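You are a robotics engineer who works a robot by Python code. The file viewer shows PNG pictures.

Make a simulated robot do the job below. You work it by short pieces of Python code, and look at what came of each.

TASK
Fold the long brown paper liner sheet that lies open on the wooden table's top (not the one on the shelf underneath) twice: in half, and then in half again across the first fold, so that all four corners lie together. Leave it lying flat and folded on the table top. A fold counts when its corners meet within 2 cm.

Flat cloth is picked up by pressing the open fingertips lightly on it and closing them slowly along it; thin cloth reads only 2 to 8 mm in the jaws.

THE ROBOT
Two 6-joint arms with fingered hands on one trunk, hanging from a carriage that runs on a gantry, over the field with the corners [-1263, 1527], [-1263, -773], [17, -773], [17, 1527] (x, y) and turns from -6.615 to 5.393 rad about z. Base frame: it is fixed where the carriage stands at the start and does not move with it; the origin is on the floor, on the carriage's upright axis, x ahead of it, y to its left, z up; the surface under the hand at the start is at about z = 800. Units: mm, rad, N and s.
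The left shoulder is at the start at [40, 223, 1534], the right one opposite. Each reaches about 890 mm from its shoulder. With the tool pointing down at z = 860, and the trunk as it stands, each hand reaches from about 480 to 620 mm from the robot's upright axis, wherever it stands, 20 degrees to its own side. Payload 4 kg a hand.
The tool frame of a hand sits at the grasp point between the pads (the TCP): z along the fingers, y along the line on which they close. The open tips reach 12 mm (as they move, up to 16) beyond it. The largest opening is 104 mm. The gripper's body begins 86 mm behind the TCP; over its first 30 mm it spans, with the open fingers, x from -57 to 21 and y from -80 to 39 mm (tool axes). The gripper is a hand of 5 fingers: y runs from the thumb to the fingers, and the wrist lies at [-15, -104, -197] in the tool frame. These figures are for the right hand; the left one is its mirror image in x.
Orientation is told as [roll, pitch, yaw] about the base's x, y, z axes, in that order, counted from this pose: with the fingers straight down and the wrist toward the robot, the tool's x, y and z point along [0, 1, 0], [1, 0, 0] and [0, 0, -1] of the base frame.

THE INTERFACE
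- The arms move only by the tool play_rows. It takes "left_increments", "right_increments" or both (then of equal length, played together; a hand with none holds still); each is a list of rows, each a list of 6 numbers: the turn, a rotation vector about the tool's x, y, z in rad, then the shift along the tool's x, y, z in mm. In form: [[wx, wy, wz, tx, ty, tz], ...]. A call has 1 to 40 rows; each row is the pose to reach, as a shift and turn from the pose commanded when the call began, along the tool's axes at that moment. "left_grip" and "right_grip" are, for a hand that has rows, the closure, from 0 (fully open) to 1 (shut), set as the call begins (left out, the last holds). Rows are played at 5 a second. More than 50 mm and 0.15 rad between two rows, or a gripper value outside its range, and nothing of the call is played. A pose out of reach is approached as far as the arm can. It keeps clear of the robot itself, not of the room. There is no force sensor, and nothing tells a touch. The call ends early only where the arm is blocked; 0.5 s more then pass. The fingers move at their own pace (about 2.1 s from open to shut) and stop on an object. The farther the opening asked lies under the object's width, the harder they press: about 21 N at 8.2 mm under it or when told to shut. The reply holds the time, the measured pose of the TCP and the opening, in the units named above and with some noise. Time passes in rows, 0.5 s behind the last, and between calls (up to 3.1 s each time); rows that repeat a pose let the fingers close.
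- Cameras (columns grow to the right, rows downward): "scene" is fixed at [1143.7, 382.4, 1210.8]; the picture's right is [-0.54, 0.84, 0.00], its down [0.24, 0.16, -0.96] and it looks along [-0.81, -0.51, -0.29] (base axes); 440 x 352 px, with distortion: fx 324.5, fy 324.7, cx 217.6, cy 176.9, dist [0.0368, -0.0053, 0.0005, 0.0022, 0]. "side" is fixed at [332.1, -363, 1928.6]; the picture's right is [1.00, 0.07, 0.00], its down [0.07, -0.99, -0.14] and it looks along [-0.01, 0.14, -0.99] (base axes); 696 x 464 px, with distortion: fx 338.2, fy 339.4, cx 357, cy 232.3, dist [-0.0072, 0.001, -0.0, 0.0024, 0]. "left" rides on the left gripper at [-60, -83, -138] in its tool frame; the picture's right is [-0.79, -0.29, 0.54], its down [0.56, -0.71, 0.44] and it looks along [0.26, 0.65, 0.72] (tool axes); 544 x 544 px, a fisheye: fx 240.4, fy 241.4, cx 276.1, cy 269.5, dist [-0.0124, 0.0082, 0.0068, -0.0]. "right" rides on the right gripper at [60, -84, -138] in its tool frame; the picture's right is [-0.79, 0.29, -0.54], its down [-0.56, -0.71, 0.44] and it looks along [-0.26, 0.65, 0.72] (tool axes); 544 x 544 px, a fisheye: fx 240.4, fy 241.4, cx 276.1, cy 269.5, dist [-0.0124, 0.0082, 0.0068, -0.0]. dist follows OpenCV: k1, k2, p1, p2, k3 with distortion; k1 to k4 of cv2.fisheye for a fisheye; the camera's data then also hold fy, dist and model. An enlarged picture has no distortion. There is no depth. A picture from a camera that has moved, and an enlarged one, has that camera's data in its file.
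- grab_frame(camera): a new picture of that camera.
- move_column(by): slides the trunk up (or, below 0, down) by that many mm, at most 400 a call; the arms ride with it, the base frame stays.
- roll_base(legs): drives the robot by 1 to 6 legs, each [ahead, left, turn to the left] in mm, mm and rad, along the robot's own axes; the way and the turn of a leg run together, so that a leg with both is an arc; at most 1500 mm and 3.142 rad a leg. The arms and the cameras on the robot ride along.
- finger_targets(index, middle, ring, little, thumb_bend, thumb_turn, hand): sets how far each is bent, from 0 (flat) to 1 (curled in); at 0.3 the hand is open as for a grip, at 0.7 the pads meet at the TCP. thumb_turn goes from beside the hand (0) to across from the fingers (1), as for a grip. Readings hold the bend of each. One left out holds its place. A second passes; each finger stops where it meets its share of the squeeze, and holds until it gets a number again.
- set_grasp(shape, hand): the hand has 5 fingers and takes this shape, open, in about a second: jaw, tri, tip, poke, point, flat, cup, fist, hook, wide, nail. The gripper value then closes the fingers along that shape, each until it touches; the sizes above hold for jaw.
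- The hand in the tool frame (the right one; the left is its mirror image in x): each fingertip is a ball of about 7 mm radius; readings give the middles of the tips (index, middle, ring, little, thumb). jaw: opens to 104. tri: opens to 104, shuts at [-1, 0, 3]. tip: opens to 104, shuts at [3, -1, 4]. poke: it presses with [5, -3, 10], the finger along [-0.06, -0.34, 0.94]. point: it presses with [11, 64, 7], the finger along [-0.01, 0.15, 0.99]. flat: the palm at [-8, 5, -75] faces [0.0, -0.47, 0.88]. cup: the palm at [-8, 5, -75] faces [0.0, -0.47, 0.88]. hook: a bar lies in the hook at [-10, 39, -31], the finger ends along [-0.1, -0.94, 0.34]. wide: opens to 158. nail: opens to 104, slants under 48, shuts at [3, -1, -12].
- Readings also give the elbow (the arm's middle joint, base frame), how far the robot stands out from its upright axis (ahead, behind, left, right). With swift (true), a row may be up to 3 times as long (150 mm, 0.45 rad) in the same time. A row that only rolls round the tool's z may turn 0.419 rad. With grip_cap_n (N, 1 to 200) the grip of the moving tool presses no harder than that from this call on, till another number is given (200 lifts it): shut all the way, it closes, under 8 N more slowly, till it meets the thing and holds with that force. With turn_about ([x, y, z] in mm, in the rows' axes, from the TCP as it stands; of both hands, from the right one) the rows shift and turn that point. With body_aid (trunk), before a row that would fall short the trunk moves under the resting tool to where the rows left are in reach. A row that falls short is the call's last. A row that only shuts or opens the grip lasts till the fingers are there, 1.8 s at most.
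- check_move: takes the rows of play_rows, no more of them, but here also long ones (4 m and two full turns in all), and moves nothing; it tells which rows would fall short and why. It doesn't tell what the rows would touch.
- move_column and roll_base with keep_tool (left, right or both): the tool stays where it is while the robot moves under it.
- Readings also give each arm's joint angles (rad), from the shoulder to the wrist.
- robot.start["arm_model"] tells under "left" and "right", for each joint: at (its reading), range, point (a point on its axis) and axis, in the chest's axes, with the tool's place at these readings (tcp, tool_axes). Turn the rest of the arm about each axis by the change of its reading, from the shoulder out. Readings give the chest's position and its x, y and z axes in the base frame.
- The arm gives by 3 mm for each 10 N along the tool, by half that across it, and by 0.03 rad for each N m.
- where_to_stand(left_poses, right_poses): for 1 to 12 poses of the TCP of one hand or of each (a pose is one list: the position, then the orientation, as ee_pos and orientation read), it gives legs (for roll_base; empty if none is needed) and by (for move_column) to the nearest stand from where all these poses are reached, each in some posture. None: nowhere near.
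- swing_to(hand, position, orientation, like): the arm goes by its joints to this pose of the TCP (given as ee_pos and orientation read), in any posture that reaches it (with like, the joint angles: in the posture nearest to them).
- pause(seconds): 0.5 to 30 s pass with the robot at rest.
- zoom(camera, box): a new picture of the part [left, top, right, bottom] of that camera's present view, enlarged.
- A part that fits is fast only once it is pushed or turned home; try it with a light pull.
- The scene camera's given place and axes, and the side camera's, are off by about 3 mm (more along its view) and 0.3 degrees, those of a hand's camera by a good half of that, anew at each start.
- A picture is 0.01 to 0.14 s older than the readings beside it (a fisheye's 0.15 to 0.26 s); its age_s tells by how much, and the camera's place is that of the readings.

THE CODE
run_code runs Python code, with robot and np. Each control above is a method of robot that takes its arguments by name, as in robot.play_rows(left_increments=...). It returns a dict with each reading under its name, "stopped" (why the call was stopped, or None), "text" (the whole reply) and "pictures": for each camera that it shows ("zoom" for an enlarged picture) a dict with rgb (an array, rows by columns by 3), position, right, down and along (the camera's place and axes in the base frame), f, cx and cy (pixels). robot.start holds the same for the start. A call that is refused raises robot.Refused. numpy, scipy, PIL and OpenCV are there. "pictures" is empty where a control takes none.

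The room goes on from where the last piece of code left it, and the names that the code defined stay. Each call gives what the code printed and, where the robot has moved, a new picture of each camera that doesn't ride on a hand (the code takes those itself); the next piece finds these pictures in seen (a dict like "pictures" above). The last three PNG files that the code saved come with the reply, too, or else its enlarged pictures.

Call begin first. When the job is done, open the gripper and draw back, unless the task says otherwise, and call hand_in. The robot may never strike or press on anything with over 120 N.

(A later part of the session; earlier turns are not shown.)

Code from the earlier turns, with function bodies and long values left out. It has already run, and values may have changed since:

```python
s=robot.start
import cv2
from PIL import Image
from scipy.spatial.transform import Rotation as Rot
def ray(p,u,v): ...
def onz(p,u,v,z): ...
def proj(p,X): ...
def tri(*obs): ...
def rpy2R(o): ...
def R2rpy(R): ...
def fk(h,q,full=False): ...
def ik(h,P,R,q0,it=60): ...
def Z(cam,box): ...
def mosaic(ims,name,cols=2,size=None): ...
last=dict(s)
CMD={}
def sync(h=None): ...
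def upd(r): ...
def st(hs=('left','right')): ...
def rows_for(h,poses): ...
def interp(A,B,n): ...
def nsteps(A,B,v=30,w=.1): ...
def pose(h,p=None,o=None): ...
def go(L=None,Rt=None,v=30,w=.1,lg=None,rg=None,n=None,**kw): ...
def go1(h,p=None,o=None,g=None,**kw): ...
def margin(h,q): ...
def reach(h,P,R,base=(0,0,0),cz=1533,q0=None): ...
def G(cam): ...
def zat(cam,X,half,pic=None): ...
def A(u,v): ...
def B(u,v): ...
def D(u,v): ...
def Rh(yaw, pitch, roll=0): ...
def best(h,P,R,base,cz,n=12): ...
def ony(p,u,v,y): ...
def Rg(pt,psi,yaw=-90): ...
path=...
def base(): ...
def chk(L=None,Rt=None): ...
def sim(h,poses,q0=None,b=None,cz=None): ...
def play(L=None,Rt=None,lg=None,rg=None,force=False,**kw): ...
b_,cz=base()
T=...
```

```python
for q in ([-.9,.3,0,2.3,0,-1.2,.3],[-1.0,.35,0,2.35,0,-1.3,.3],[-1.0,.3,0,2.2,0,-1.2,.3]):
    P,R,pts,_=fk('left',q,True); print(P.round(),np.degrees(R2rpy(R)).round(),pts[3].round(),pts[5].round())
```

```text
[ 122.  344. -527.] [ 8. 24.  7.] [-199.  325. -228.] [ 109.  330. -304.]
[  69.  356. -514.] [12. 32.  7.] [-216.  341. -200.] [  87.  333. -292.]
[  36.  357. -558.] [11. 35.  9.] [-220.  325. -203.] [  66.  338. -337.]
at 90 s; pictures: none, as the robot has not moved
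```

```python
def toW(P,R):
    b_,cz=base(); Rb=Rot.from_euler('z',b_[2]).as_matrix()
    return Rb@P+[b_[0],b_[1],cz],Rb@R
def jpath(h,q1,n):
    q0=np.array(last[h+'_joint angles']); 
    return [toW(*fk(h,q0+(np.array(q1)-q0)*t)) for t in np.arange(1,n+1)/n]
QT=[-.8,.3,0,2.38,0,-1.65,.3]
P,R,pts,_=fk('left',QT,True); print(P.round(),np.degrees(R2rpy(R)).round(),pts[3].round(),pts[5].round())
pp=jpath('left',QT,16); print(np.array([p for p,_ in pp]).round())
play(L=pp); st(); print(last['stands out'])
r=upd(robot.roll_base(legs=[[10,420,0]]));sync();print(last['robot x, y, heading'])
mosaic([G('left'),G('right')],'m.png')
```

```text
[  97.  355. -489.] [16. 37. 15.] [-175.  325. -251.] [ 141.  325. -272.]
[[ 272.  137. 1004.]
 [ 265.  148. 1002.]
 [ 257.  157.  999.]
 [ 248.  164.  996.]
 [ 237.  170.  993.]
 [ 226.  173.  990.]
 [ 213.  175.  986.]
 [ 200.  174.  982.]
 [ 186.  172.  979.]
 [ 173.  167.  975.]
 [ 159.  160.  972.]
 [ 145.  151.  969.]
 [ 132.  140.  967.]
 [ 120.  127.  965.]
 [ 108.  113.  965.]
 [  97.   98.  965.]]
left [ 98.   98.3 961.8] [0.291 0.648 0.276] w 60.9 err [ 0.8  0.8 -2.8] q [-0.801, 0.309, 0.0, 2.372, 0.0, -1.641, 0.312]
right [ 406.9 -633.  1011.8] [0.    0.    0.002] w 97.1 err [-0.3 -0.4 -0.3] q [-0.283, 0.541, 0.0, 2.128, 0.346, -1.15, 0.304]
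[482.0, 246.0, 423.0, 474.0]
[11.2, 168.0, 0.001]
at 99 s; pictures: scene, side, m.png
```

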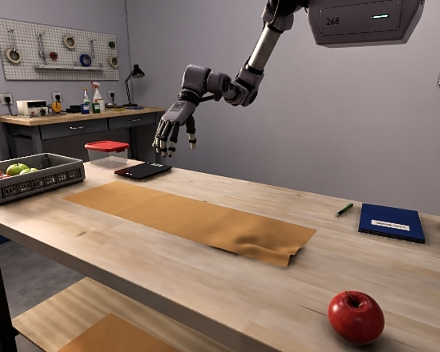

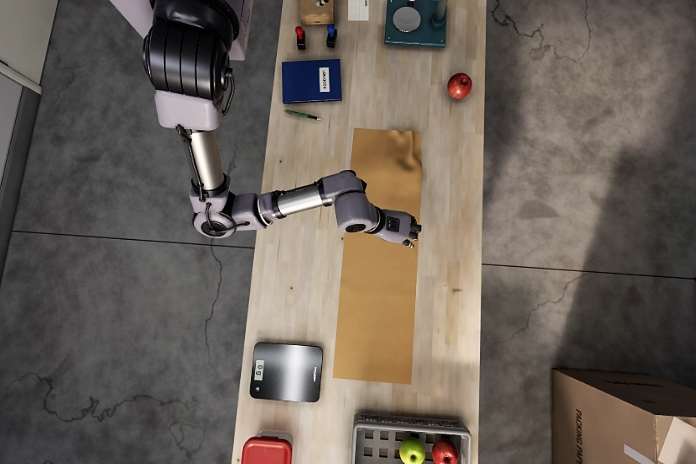

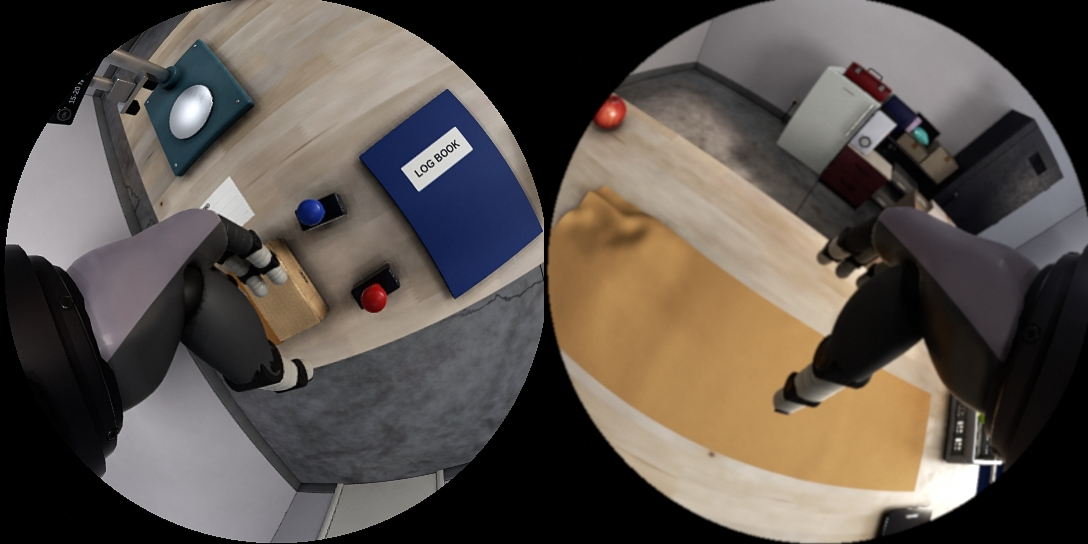

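```python
r=upd(robot.roll_base(legs=[[0,382,0]]));sync();print(last['robot x, y, heading'])
r=upd(robot.move_column(by=-55));sync();st();print(last['chest position'])
RS=Rg(-42,20)
T=pose('right',(470,170,930),RS)
pp=interp(CMD['right'],T,20)
for (q,e) in sim('right',pp)[::3]: print(q.round(2),round(e,3), toW(fk('right',q,True)[2][5],np.eye(3))[0].round())
chk(Rt=pp)
```

```text
[11.1, 537.6, 0.004]
left [105.6 897.1 907.5] [0.292 0.647 0.279] w 60.9 err [0. 0. 0.] q [-0.799, 0.304, 0.0, 2.367, -0.003, -1.637, 0.311]
right [417.5 165.5 956.3] [-0.001  0.     0.004] w 97.1 err [0. 0. 0.] q [-0.284, 0.539, 0.0, 2.124, 0.344, -1.145, 0.3]
[9.6, 538.3, 1399.2]
[-0.29  0.48  0.    2.13  0.23 -1.12  0.34] 0.0 [ 307.  161. 1148.]
[-0.3   0.29  0.    2.08 -0.1  -1.03  0.47] 0.0 [ 295.  195. 1128.]
[-0.29  0.13  0.    1.99 -0.45 -0.92  0.69] 0.0 [ 291.  232. 1105.]
[-0.27  0.02  0.    1.85 -0.84 -0.84  1.04] 0.0 [ 298.  269. 1080.]
[-0.22 -0.04  0.    1.7  -1.2  -0.88  1.43] 0.0 [ 315.  304. 1053.]
[-0.15 -0.08  0.    1.52 -1.45 -1.03  1.76] 0.0 [ 341.  335. 1027.]
[-0.04 -0.11  0.    1.32 -1.59 -1.23  2.03] 0.0 [ 375.  361. 1002.]
every row is in reach
right fingertips at the last pose, as now bent (base frame): [[481.0, 127.0, 969.0], [462.0, 121.0, 964.0], [441.0, 119.0, 962.0], [414.0, 130.0, 962.0], [471.0, 213.0, 888.0]]
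at 105 s; pictures: scene, side
```

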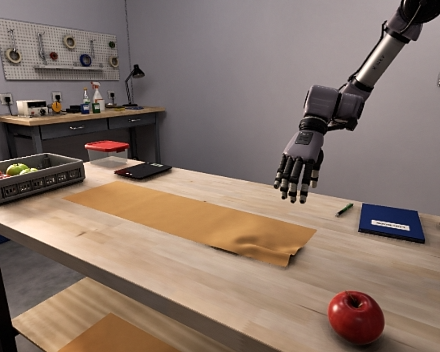

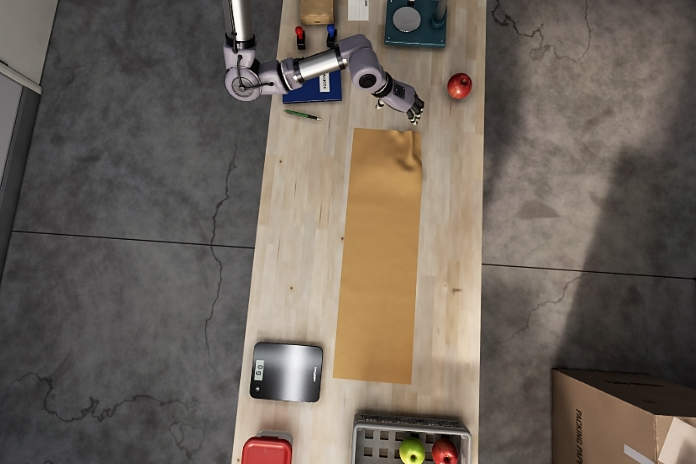

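```python
play(Rt=pp,rg=.4)
def tips(h):
    return np.array(last[h+'_ee_pos'])+np.array(last[h+'_fingertips'])@rpy2R(last[h+'_orientation']).T
def tipsC(h):
    return CMD[h][0]+np.array(last[h+'_fingertips'])@CMD[h][1].T
print(tips('right').round(1))
th=np.array(last['right_fingertips'][4])
go1('right',np.array([482,190,835])-RS@th,v=20)
print(tips('right').round(1));st(['right'])
mosaic([zat('scene',(470,200,850),70),G('right'),zat('side',(450,220,850),70)],'m.png',2,size=700)
```

```text
[[479.1 141.4 955.1]
 [461.6 136.5 950.3]
 [442.4 134.2 949.2]
 [417.9 136.3 952.4]
 [470.6 196.8 902.3]]
[[492.6 132.9 888.1]
 [475.1 128.  883.3]
 [455.9 125.5 882.2]
 [431.4 127.6 885.4]
 [483.9 188.1 835.1]]
right [482.9 161.3 863.3] [ 0.353 -0.736 -1.566] w 61.7 err [ 2.1 -1.8  0.2] q [0.117, -0.075, 0.0, 0.892, -1.648, -1.3, 2.374]
at 112 s; pictures: scene, side, m.png
```

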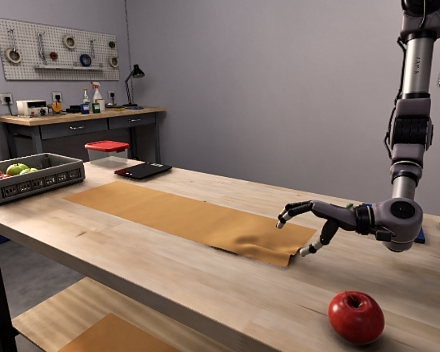

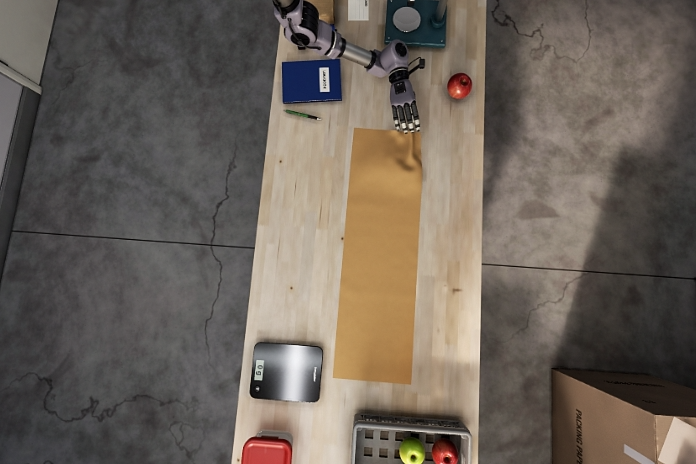

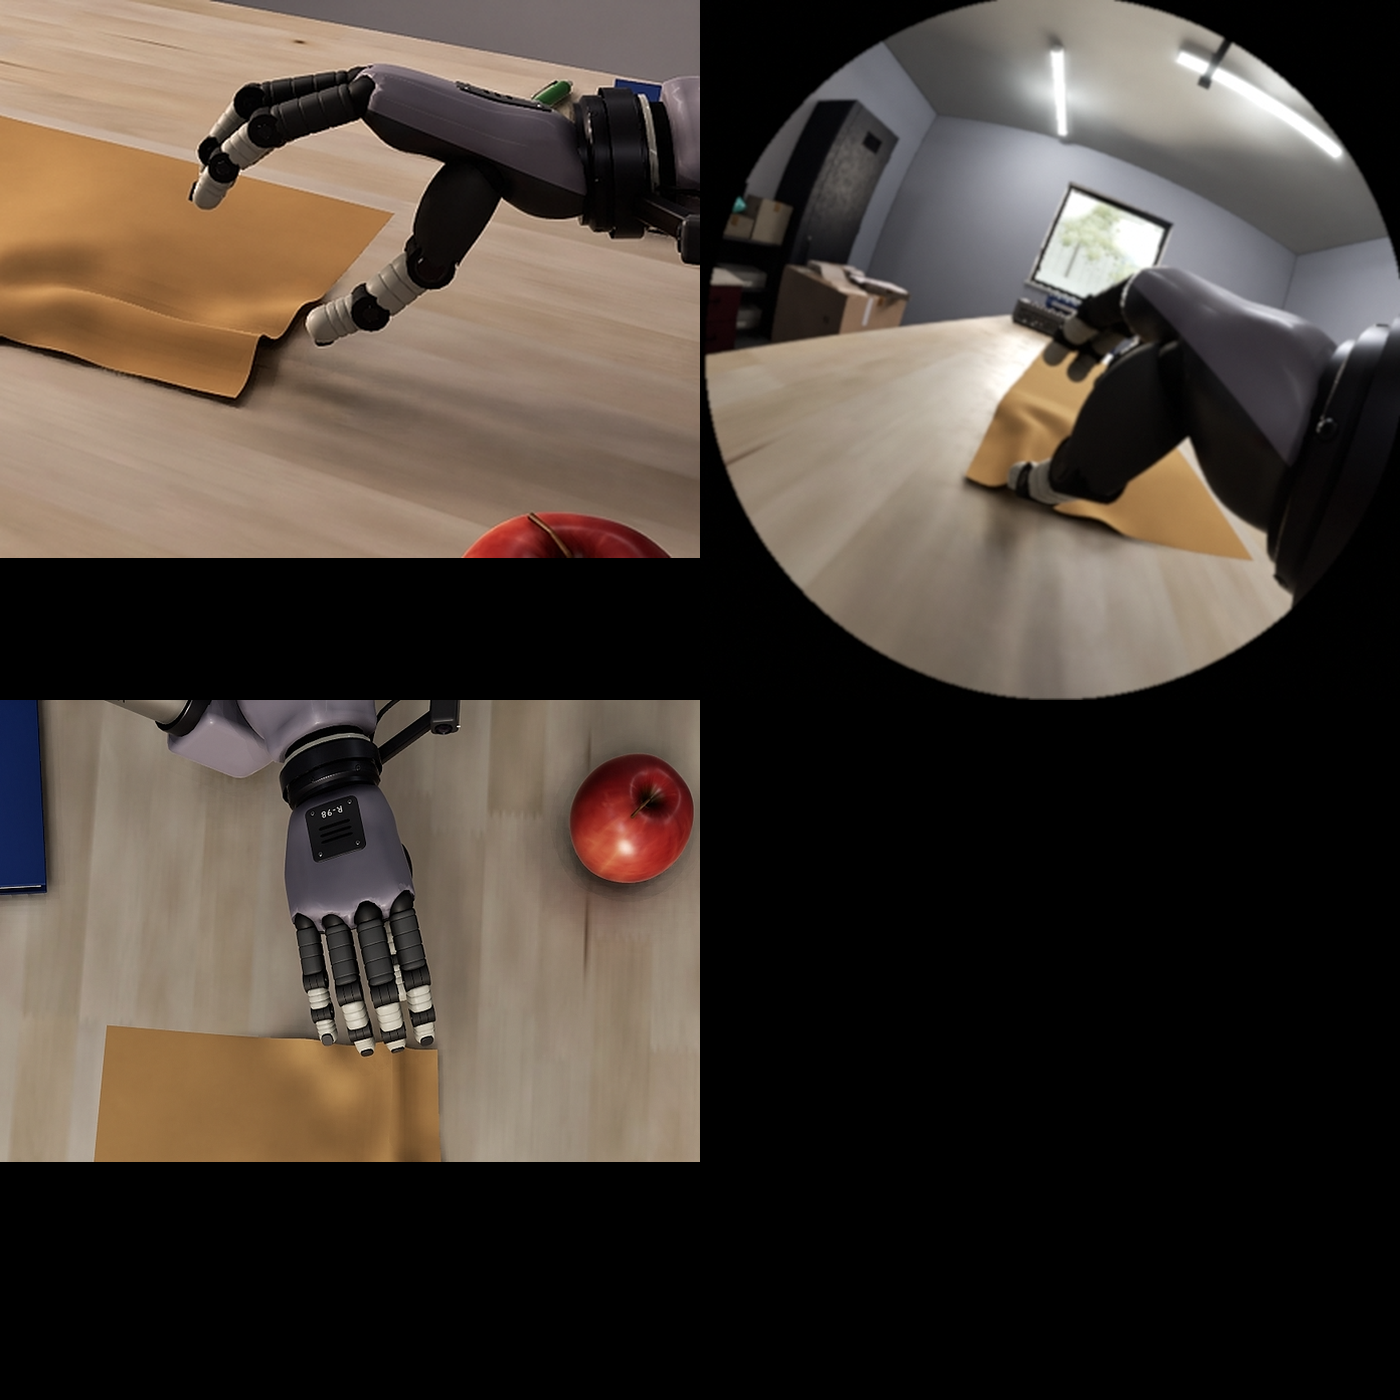

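```python
def thumb_to(X,R=None,h='right',**kw):
    R=CMD[h][1] if R is None else R
    return go1(h,np.array(X,float)-R@np.array(last[h+'_fingertips'][4]),R,**kw)
thumb_to((480,182,815),v=8)
thumb_to((480,178,809),v=3);print(tips('right')[4].round(1));st(['right'])
a=zat('scene',(480,165,815),30);g=G('right');b=zat('right',(480,165,812),50,g)
thumb_to((480,168,808.5),v=3);print(tips('right')[4].round(1));st(['right'])
c=zat('scene',(480,165,815),30);d=zat('right',(480,165,812),50,g)
mosaic([a,b,c,d],'m.png',2,size=600)
```

```text
[479.8 179.7 809.2]
right [478.7 152.8 837.4] [ 0.353 -0.735 -1.568] w 61.5 err [-0.1  1.7  0.3] q [0.155, -0.051, 0.0, 0.75, -1.656, -1.292, 2.48]
[480.8 167.4 808.5]
right [479.8 140.5 836.6] [ 0.349 -0.732 -1.565] w 62.1 err [ 1.  -0.6 -0. ] q [0.15, -0.031, 0.0, 0.763, -1.641, -1.276, 2.475]
at 115 s; pictures: scene, side, m.png
```

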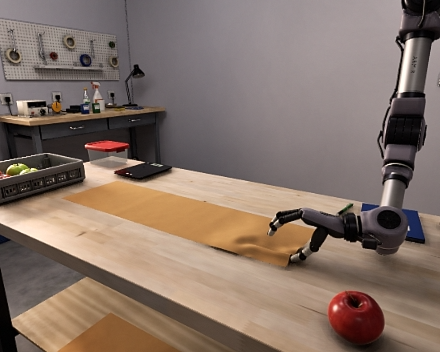

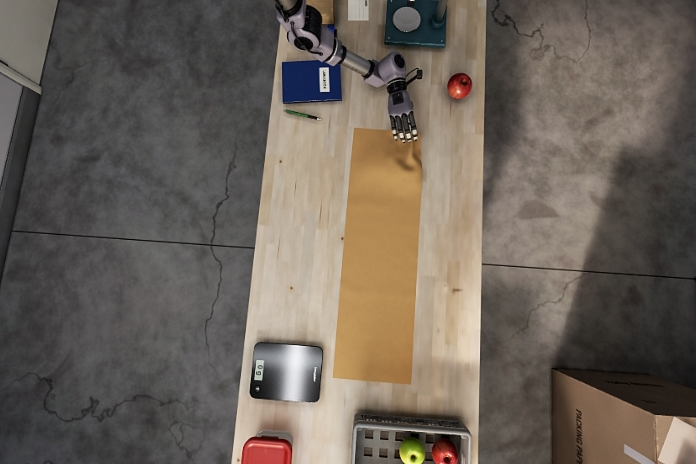

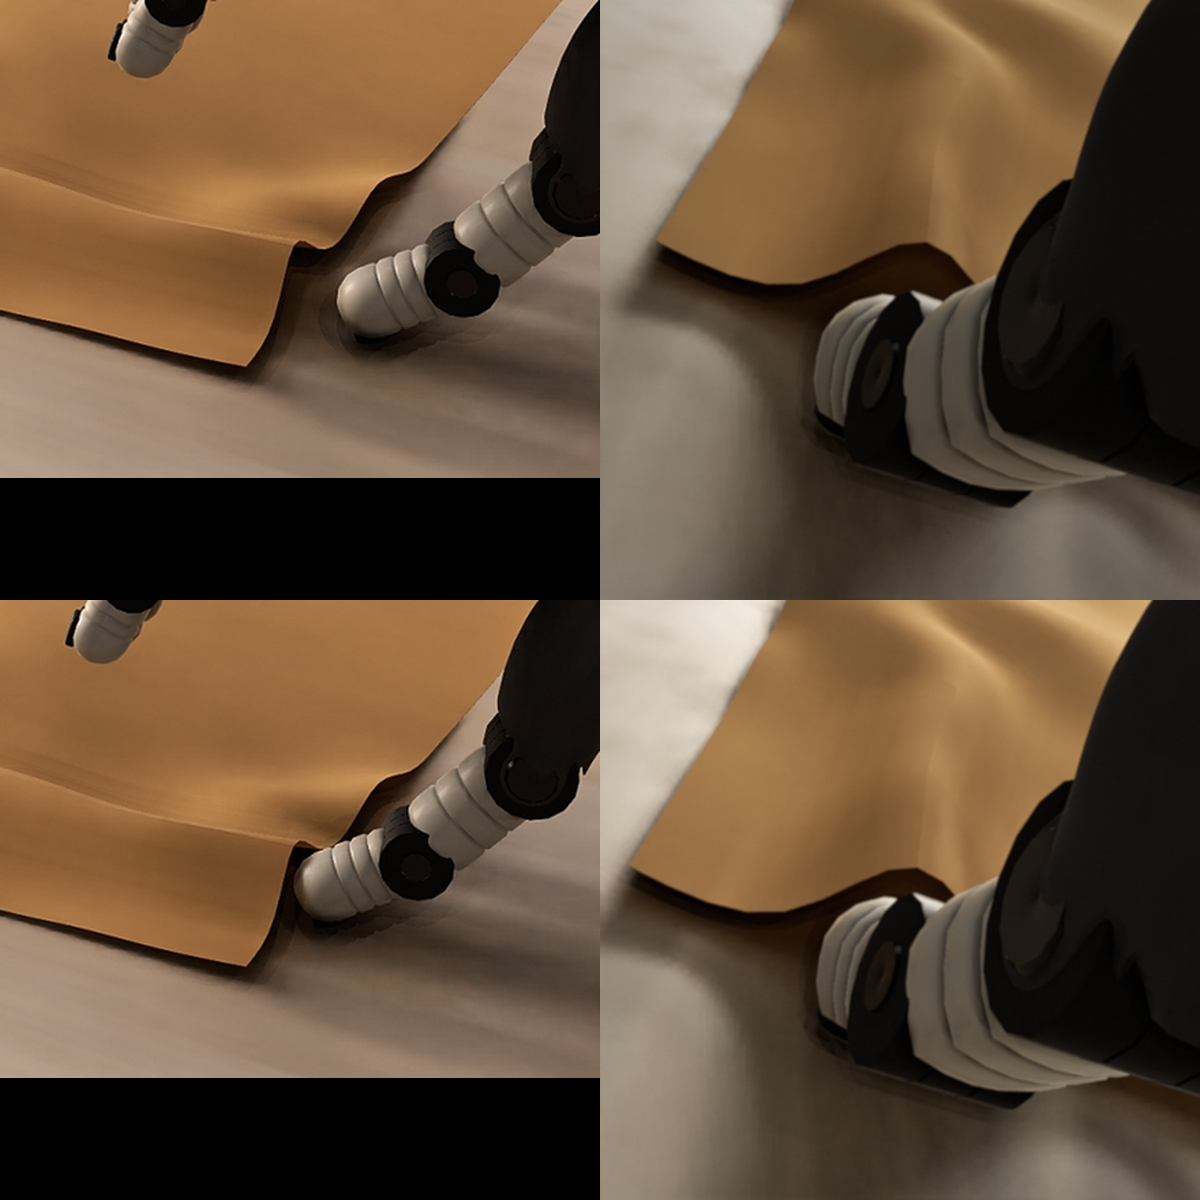

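```python
thumb_to((479,157,808.3),v=2)
a=zat('scene',(480,160,815),30);b=zat('right',(480,165,812),50,g)
thumb_to((479,148,815),v=2.5)
c=zat('scene',(480,160,815),30);d=zat('right',(480,165,812),50,g)
print(tips('right')[4].round(1))
mosaic([a,b,c,d],'m.png',2,size=600)
```

```text
[478.2 148.  815.2]
at 118 s; pictures: scene, side, m.png
```

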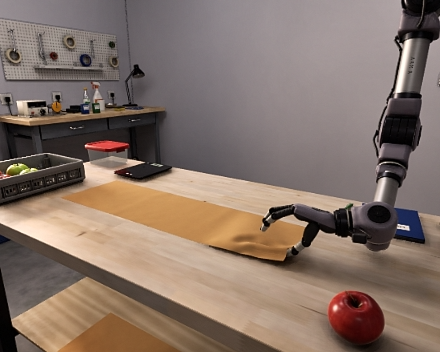

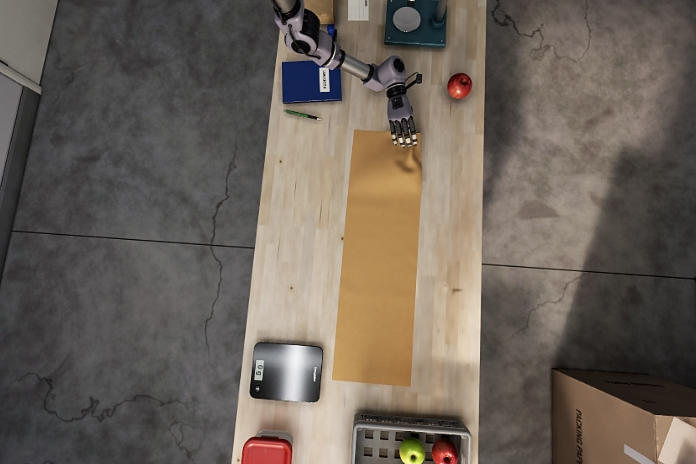

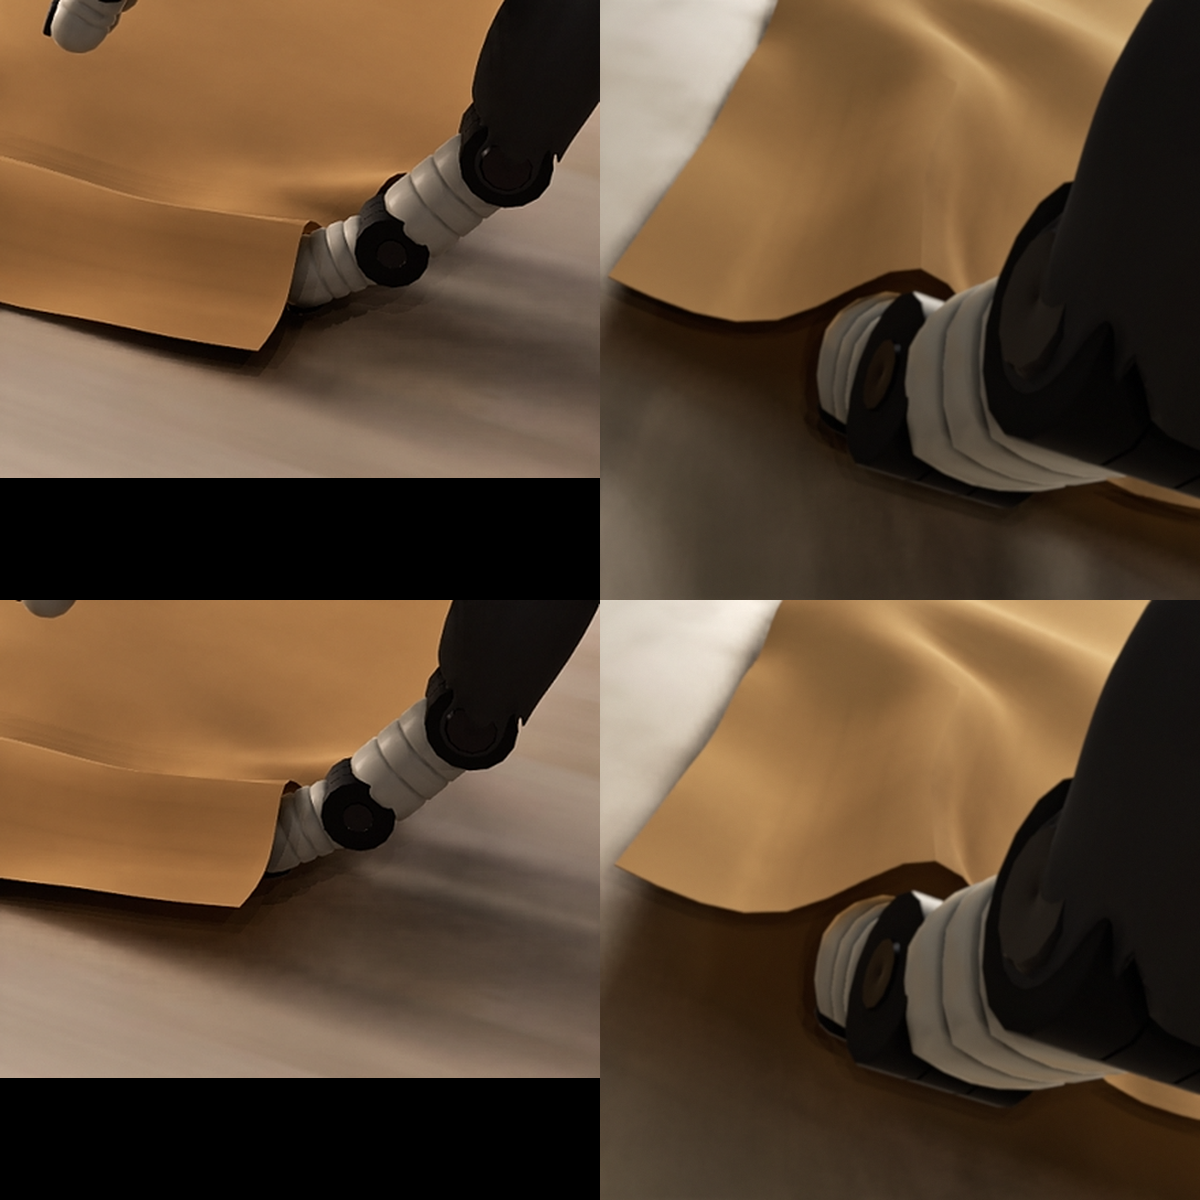

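```python
thumb_to((479,141,835),v=4)
a=zat('scene',(480,150,835),36);b=zat('right',(480,165,812),50,g)
thumb_to((479,136,850),Rg(-54,20),v=4,w=.03)
c=zat('scene',(480,145,845),36);d=zat('right',(480,165,812),50,g)
print(tips('right')[4].round(1));st(['right'])
mosaic([a,b,c,d],'m.png',2,size=600)
```

```text
[479.8 136.8 849.5]
right [478.6 116.1 882.5] [ 0.354 -0.937 -1.572] w 61.8 err [ 0.8  0.6 -0.6] q [0.14, 0.012, 0.0, 0.796, -1.763, -1.368, 2.438]
at 122 s; pictures: scene, side, m.png
```

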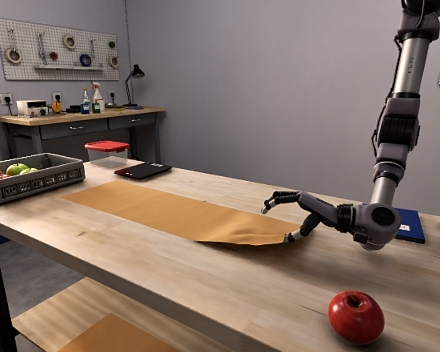

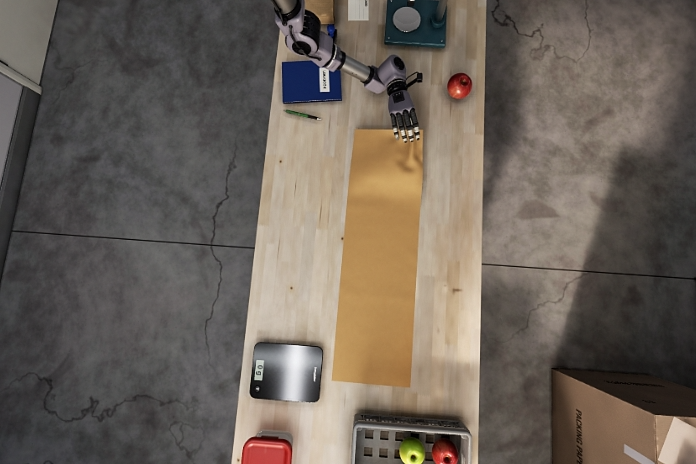

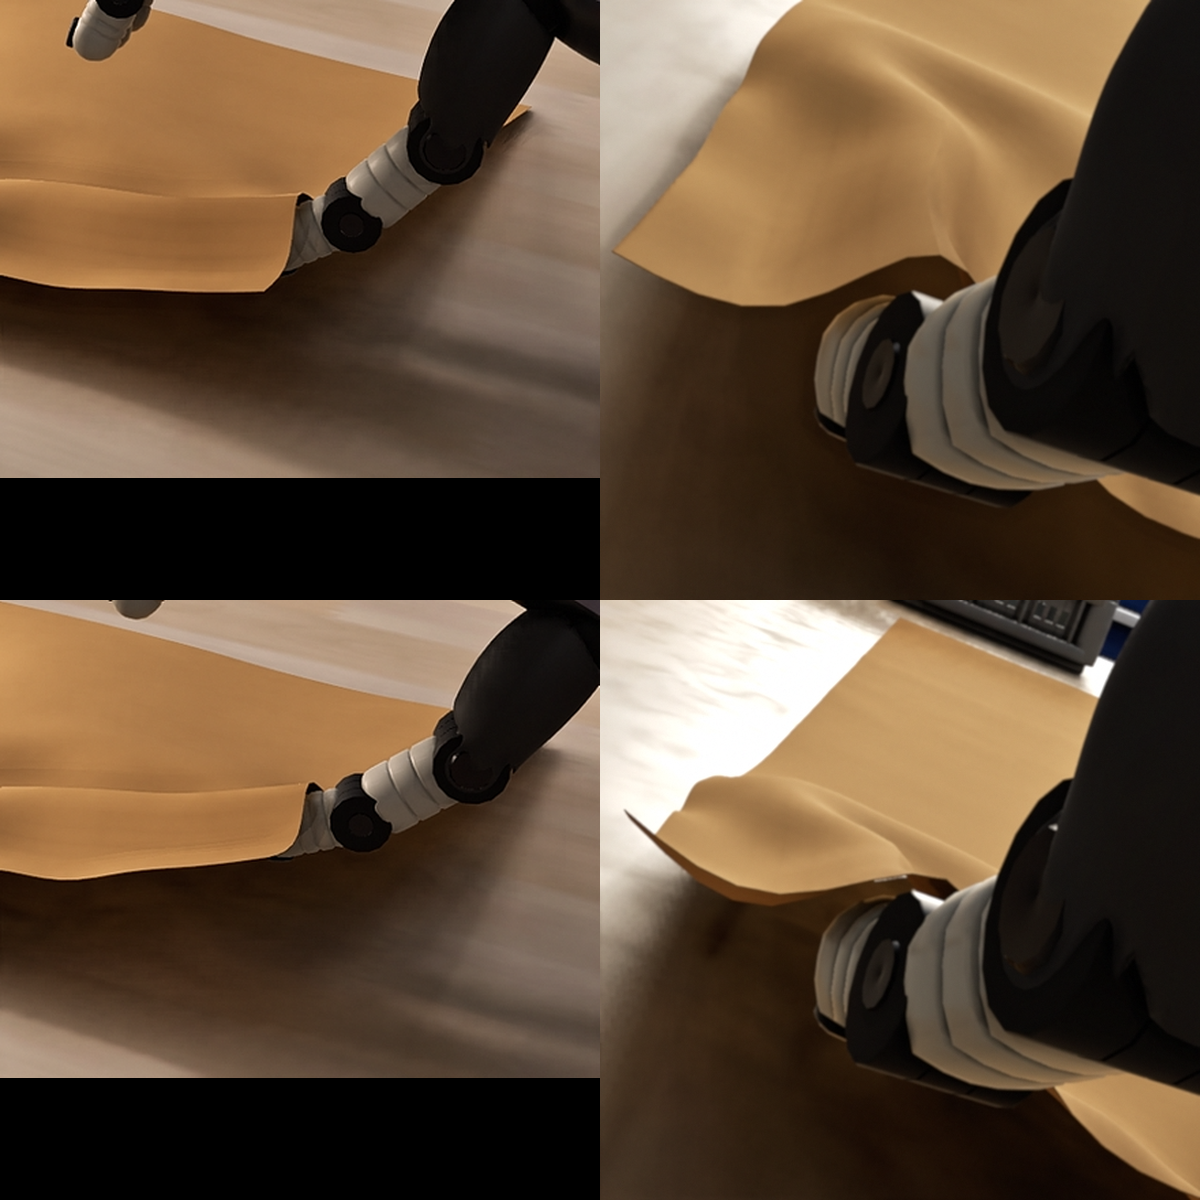

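```python
p0=zat('side',(400,-680,800),50)
thumb_to((479,126,849),n=1)
c=zat('scene',(480,145,845),36);d=zat('right',(480,165,812),50,g)
p1=zat('side',(400,-680,800),50)
print(tips('right')[4].round(1))
mosaic([c,d,p0,p1],'m.png',2,size=600)
```

```text
[478.5 127.3 848.7]
at 123 s; pictures: scene, side, m.png
```

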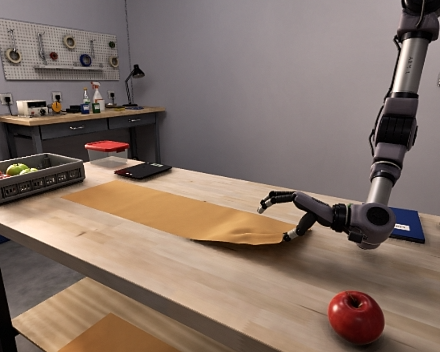

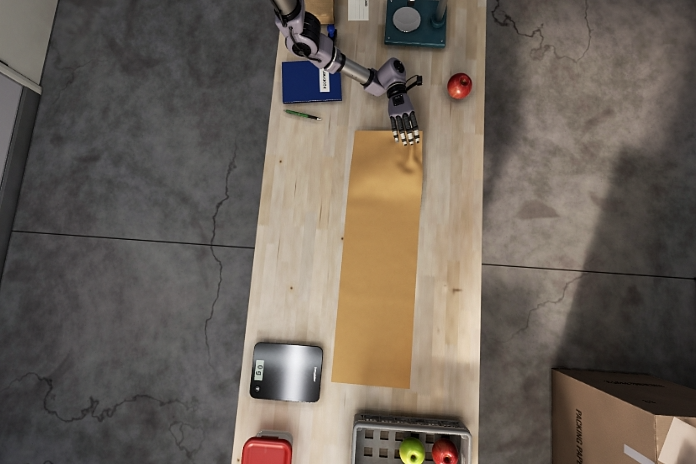

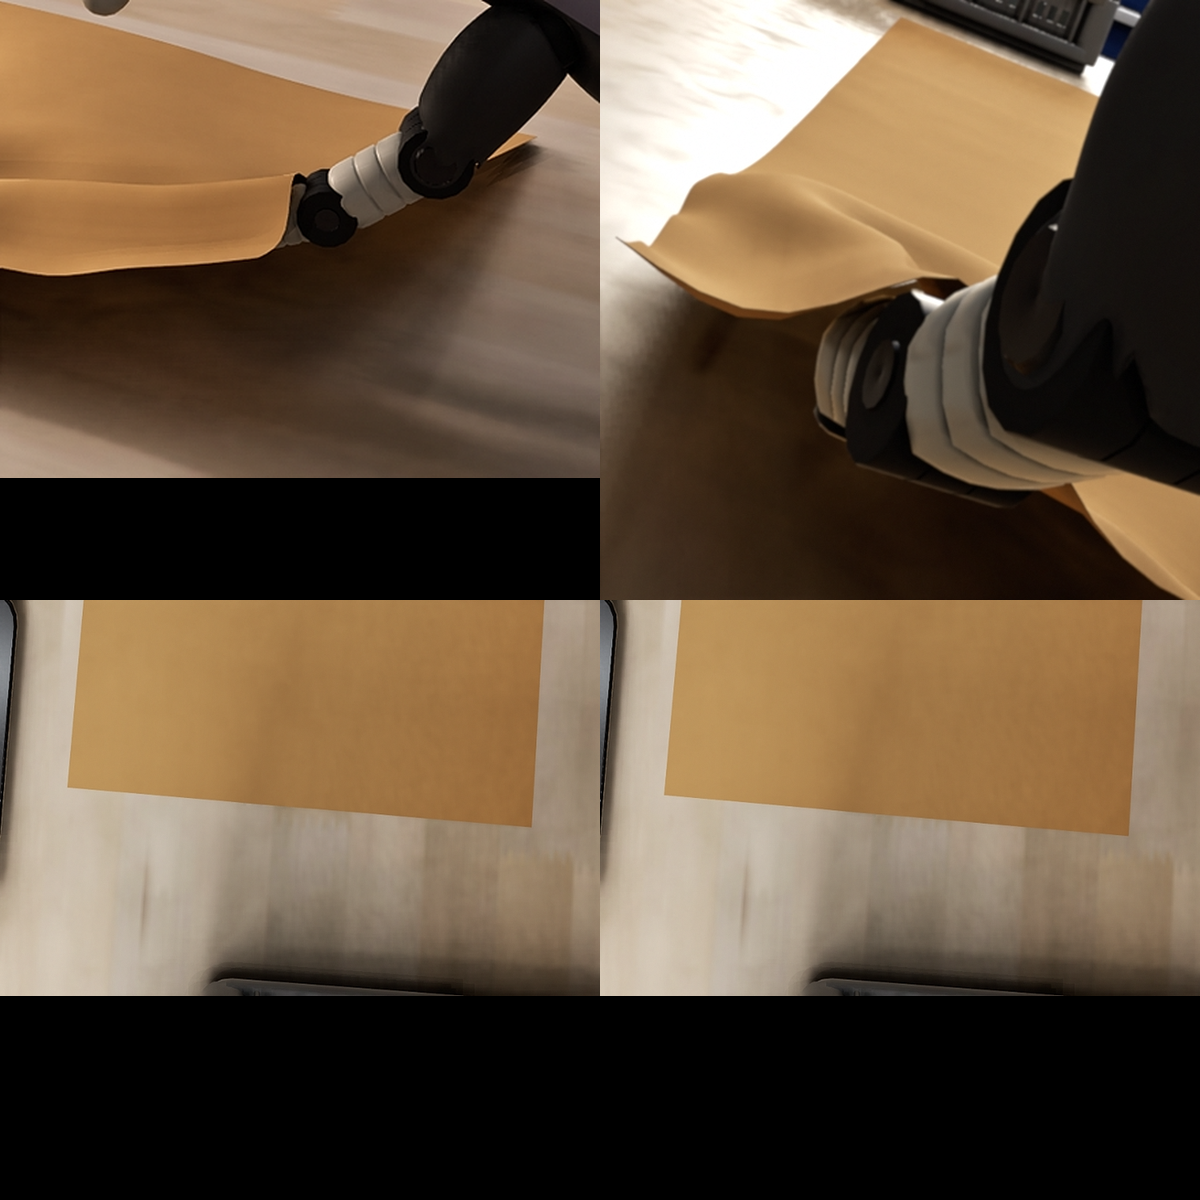

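```python
P=CMD['right'][0]
go1('right',P+[0,12,4],g=1.0,n=7,grip_cap_n=10)
go1('right',n=4)
st(['right']);print(last['right_fingertips'])
c=zat('scene',(480,120,870),50);d=G('right')
mosaic([c,d],'m.png',2,size=700)
```

```text
right [477.9 117.9 885.3] [ 0.353 -0.937 -1.572] w 0.0 err [ 0.1  0.4 -0.8] q [0.136, 0.007, 0.0, 0.812, -1.761, -1.37, 2.426]
[[6.7, 2.0, 3.6], [-10.9, 1.8, 4.6], [-25.8, -0.9, 1.6], [-43.2, 0.9, -11.6], [0.4, -9.0, 3.6]]
at 126 s; pictures: scene, side, m.png
```

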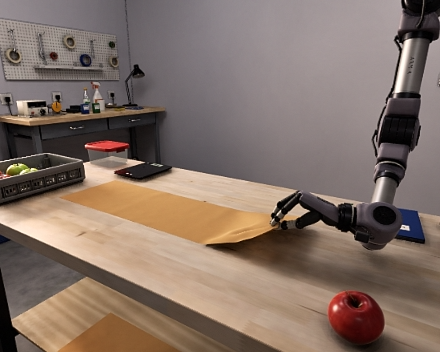

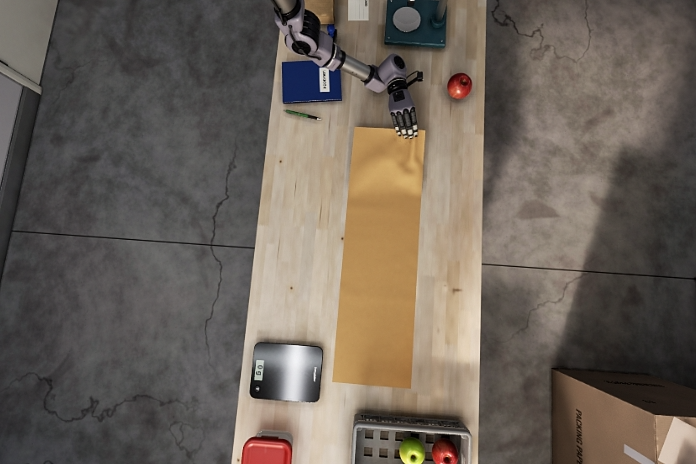

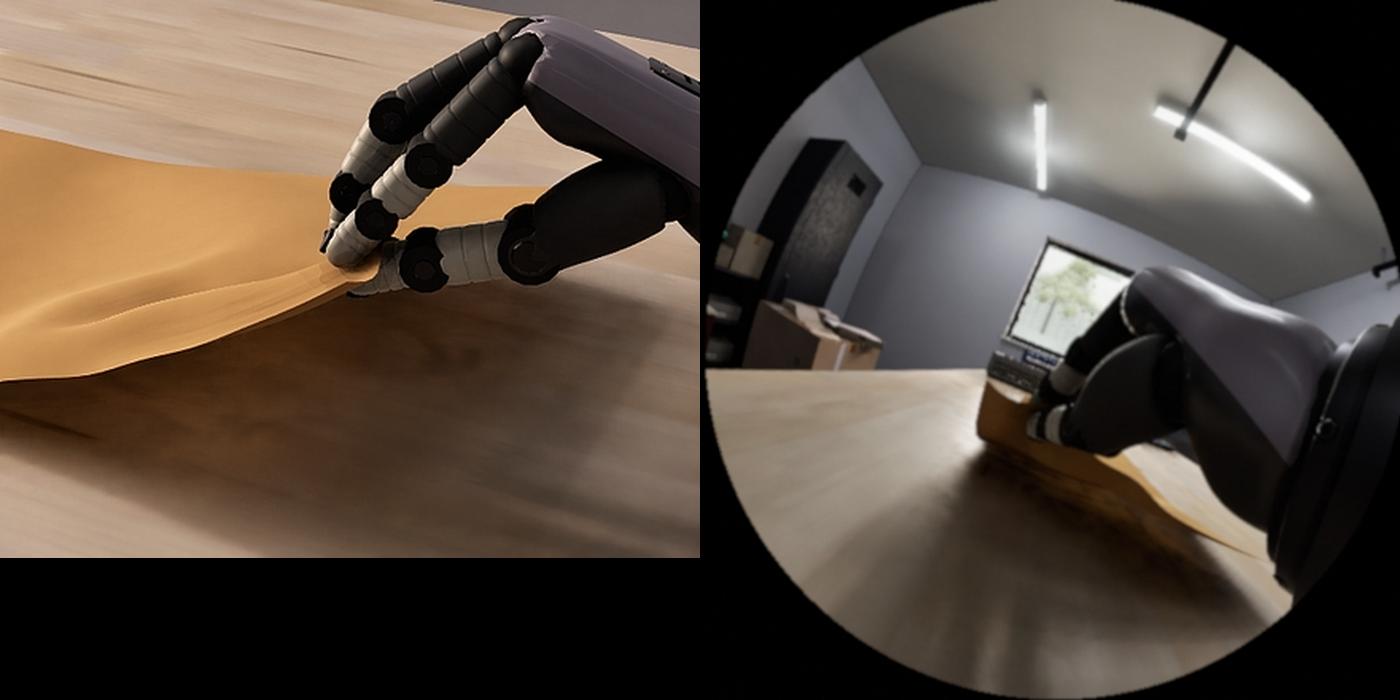

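```python
def multi(h,wps,v=12,w=.04):
    out=[];A_=CMD[h]
    for B_ in wps:
        B_=(np.array(B_[0],float),B_[1])
        out+=interp(A_,B_,nsteps(A_,B_,v,w));A_=B_
    return out
play(Rt=multi('right',[((478,170,920),Rg(-46,20)),((478,200,960),Rg(-35,20))],v=8))
st(['right'])
def topview(name='top.png',box=(130,-760,720,330),z=800.5,pic=None,sc=1.0,marks=()):
    # rectified view from the side camera; x to the right, y up; 1 px = 1/sc mm
    x0,y0,x1,y1=box
    if pic is None:
        uv=proj(s['pictures']['side'],[(x,y,z) for x in (x0,x1) for y in (y0,y1)])
        pic=Z('side',[max(0,uv[:,0].min()),max(0,uv[:,1].min()),min(696,uv[:,0].max()+1),min(464,uv[:,1].max()+1)])
    xs=np.arange(x0,x1,1/sc);ys=np.arange(y1,y0,-1/sc)
    X,Y=np.meshgrid(xs,ys);uv=proj(pic,np.c_[X.ravel(),Y.ravel(),np.full(X.size,z)]).astype(np.float32)
    im=cv2.remap(pic['rgb'],uv[:,0].reshape(X.shape),uv[:,1].reshape(X.shape),cv2.INTER_CUBIC).copy()
    raw=im.copy()
    for x in range(int(np.ceil(x0/50)*50),int(x1),50):
        u=int((x-x0)*sc);cv2.line(im,(u,0),(u,8),(0,255,255),1);cv2.putText(im,str(x),(u-12,20),0,.35,(0,255,255),1)
        for y in range(int(np.ceil(y0/50)*50),int(y1),50):
            cv2.drawMarker(im,(u,int((y1-y)*sc)),(0,255,255),cv2.MARKER_CROSS,4)
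    for y in range(int(np.ceil(y0/50)*50),int(y1),50):
        v=int((y1-y)*sc);cv2.putText(im,str(y),(2,v+4),0,.35,(0,255,255),1)
    if name: Image.fromarray(im).save(name)
    return im,raw
_=topview()
Image.fromarray(Z('scene',[40,110,400,300])['rgb']).resize((880,704),Image.LANCZOS).save('a.png')
```

```text
right [477.  199.8 958.7] [ 0.346 -0.62  -1.564] w 0.0 err [-1.  -0.2 -1.3] q [0.016, -0.202, 0.0, 1.393, -1.543, -1.29, 1.953]
at 130 s; pictures: scene, side, top.png, a.png
```

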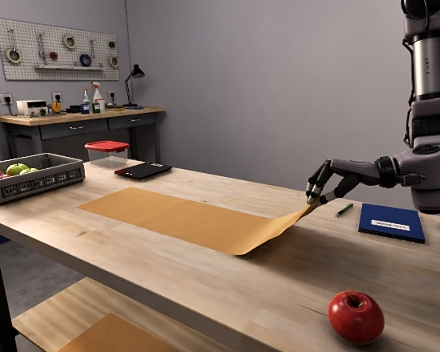

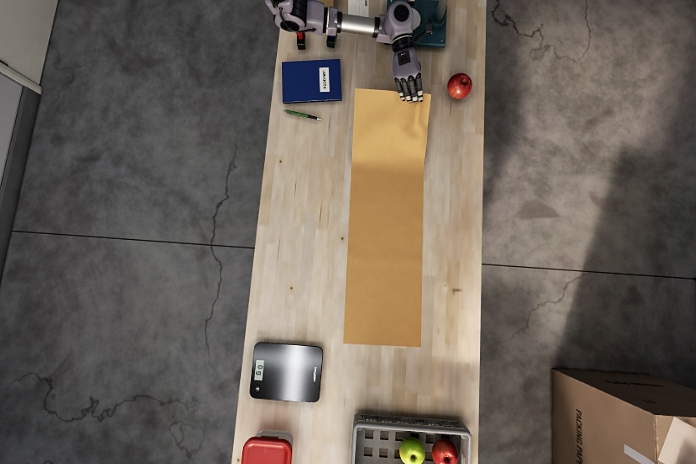

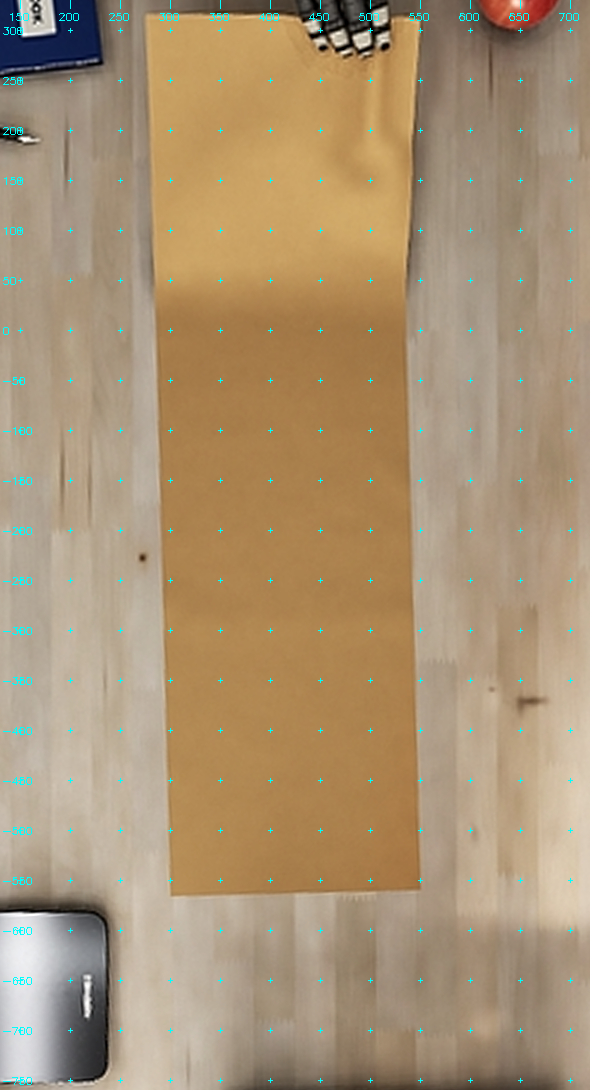

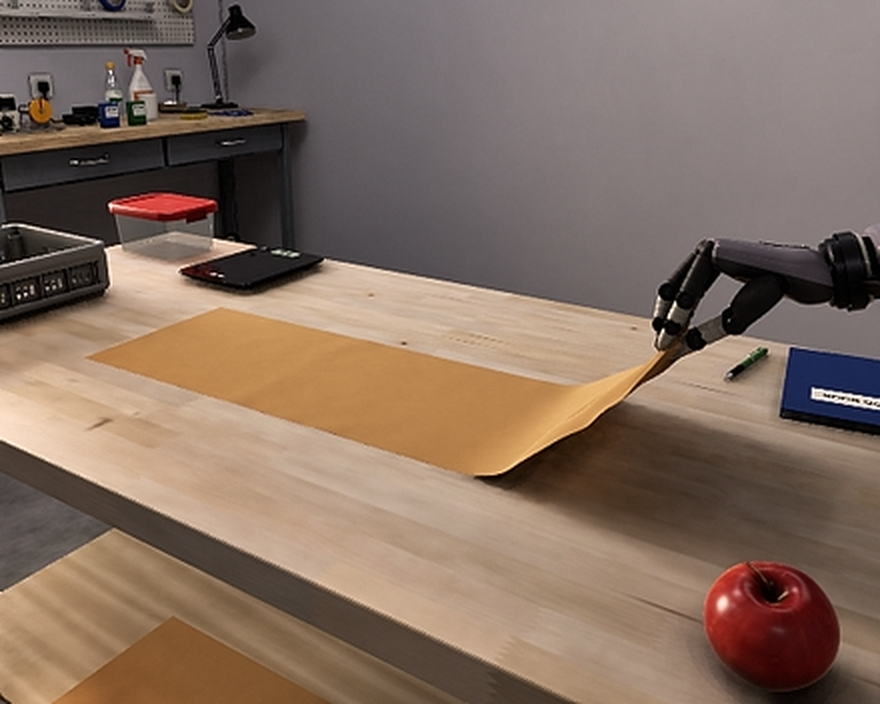

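```python
a=zat('scene',(500,80,860),70)
def onx(p,u,v,x):
    d=ray(p,u,v); o=np.array(p['position']); return o+d*(x-o[0])/d[0]
def gridx(p,x,ys,zs,scale=2):
    im=np.array(Image.fromarray(p['rgb']).resize((p['rgb'].shape[1]*scale,p['rgb'].shape[0]*scale),Image.LANCZOS))
    for y in ys:
        for z in zs:
            u,v=(proj(p,(x,y,z))[0]+.5)*scale
            cv2.drawMarker(im,(int(u),int(v)),(0,255,255),cv2.MARKER_CROSS,5)
            if z==zs[0]: cv2.putText(im,str(y),(int(u)-10,int(v)+16),0,.4,(0,255,255),1)
    return im
Image.fromarray(gridx(a,533,range(-60,221,20),range(800,981,20))).save('a.png')
```

```text
at 130 s; pictures: a.png
```

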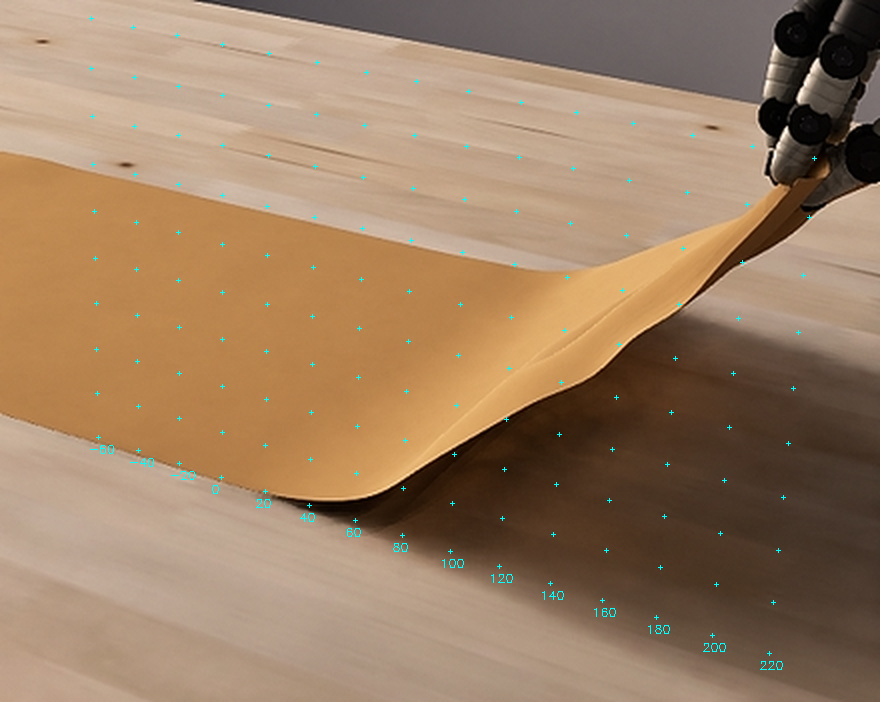

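```python
r=upd(robot.move_column(by=60));sync();st(['right'])
a=zat('scene',(500,30,900),85)
play(Rt=multi('right',[((474,130,1080),Rg(-20,20))],v=10))
st(['right'])
b=zat('scene',(500,0,930),95)
mosaic([gridx(a,533,range(-100,221,40),range(800,1041,40)),gridx(b,533,range(-200,221,40),range(800,1081,40))],'m.png')
```

```text
right [ 476.9  198.2 1018.1] [ 0.346 -0.62  -1.564] w 0.0 err [0. 0. 0.] q [0.016, -0.201, 0.0, 1.395, -1.543, -1.29, 1.951]
right [ 475.1  130.1 1080. ] [ 0.348 -0.349 -1.58 ] w 0.0 err [1.1 0.1 0. ] q [0.059, -0.028, 0.0, 1.759, -1.011, -1.436, 1.574]
at 134 s; pictures: scene, side, m.png
```

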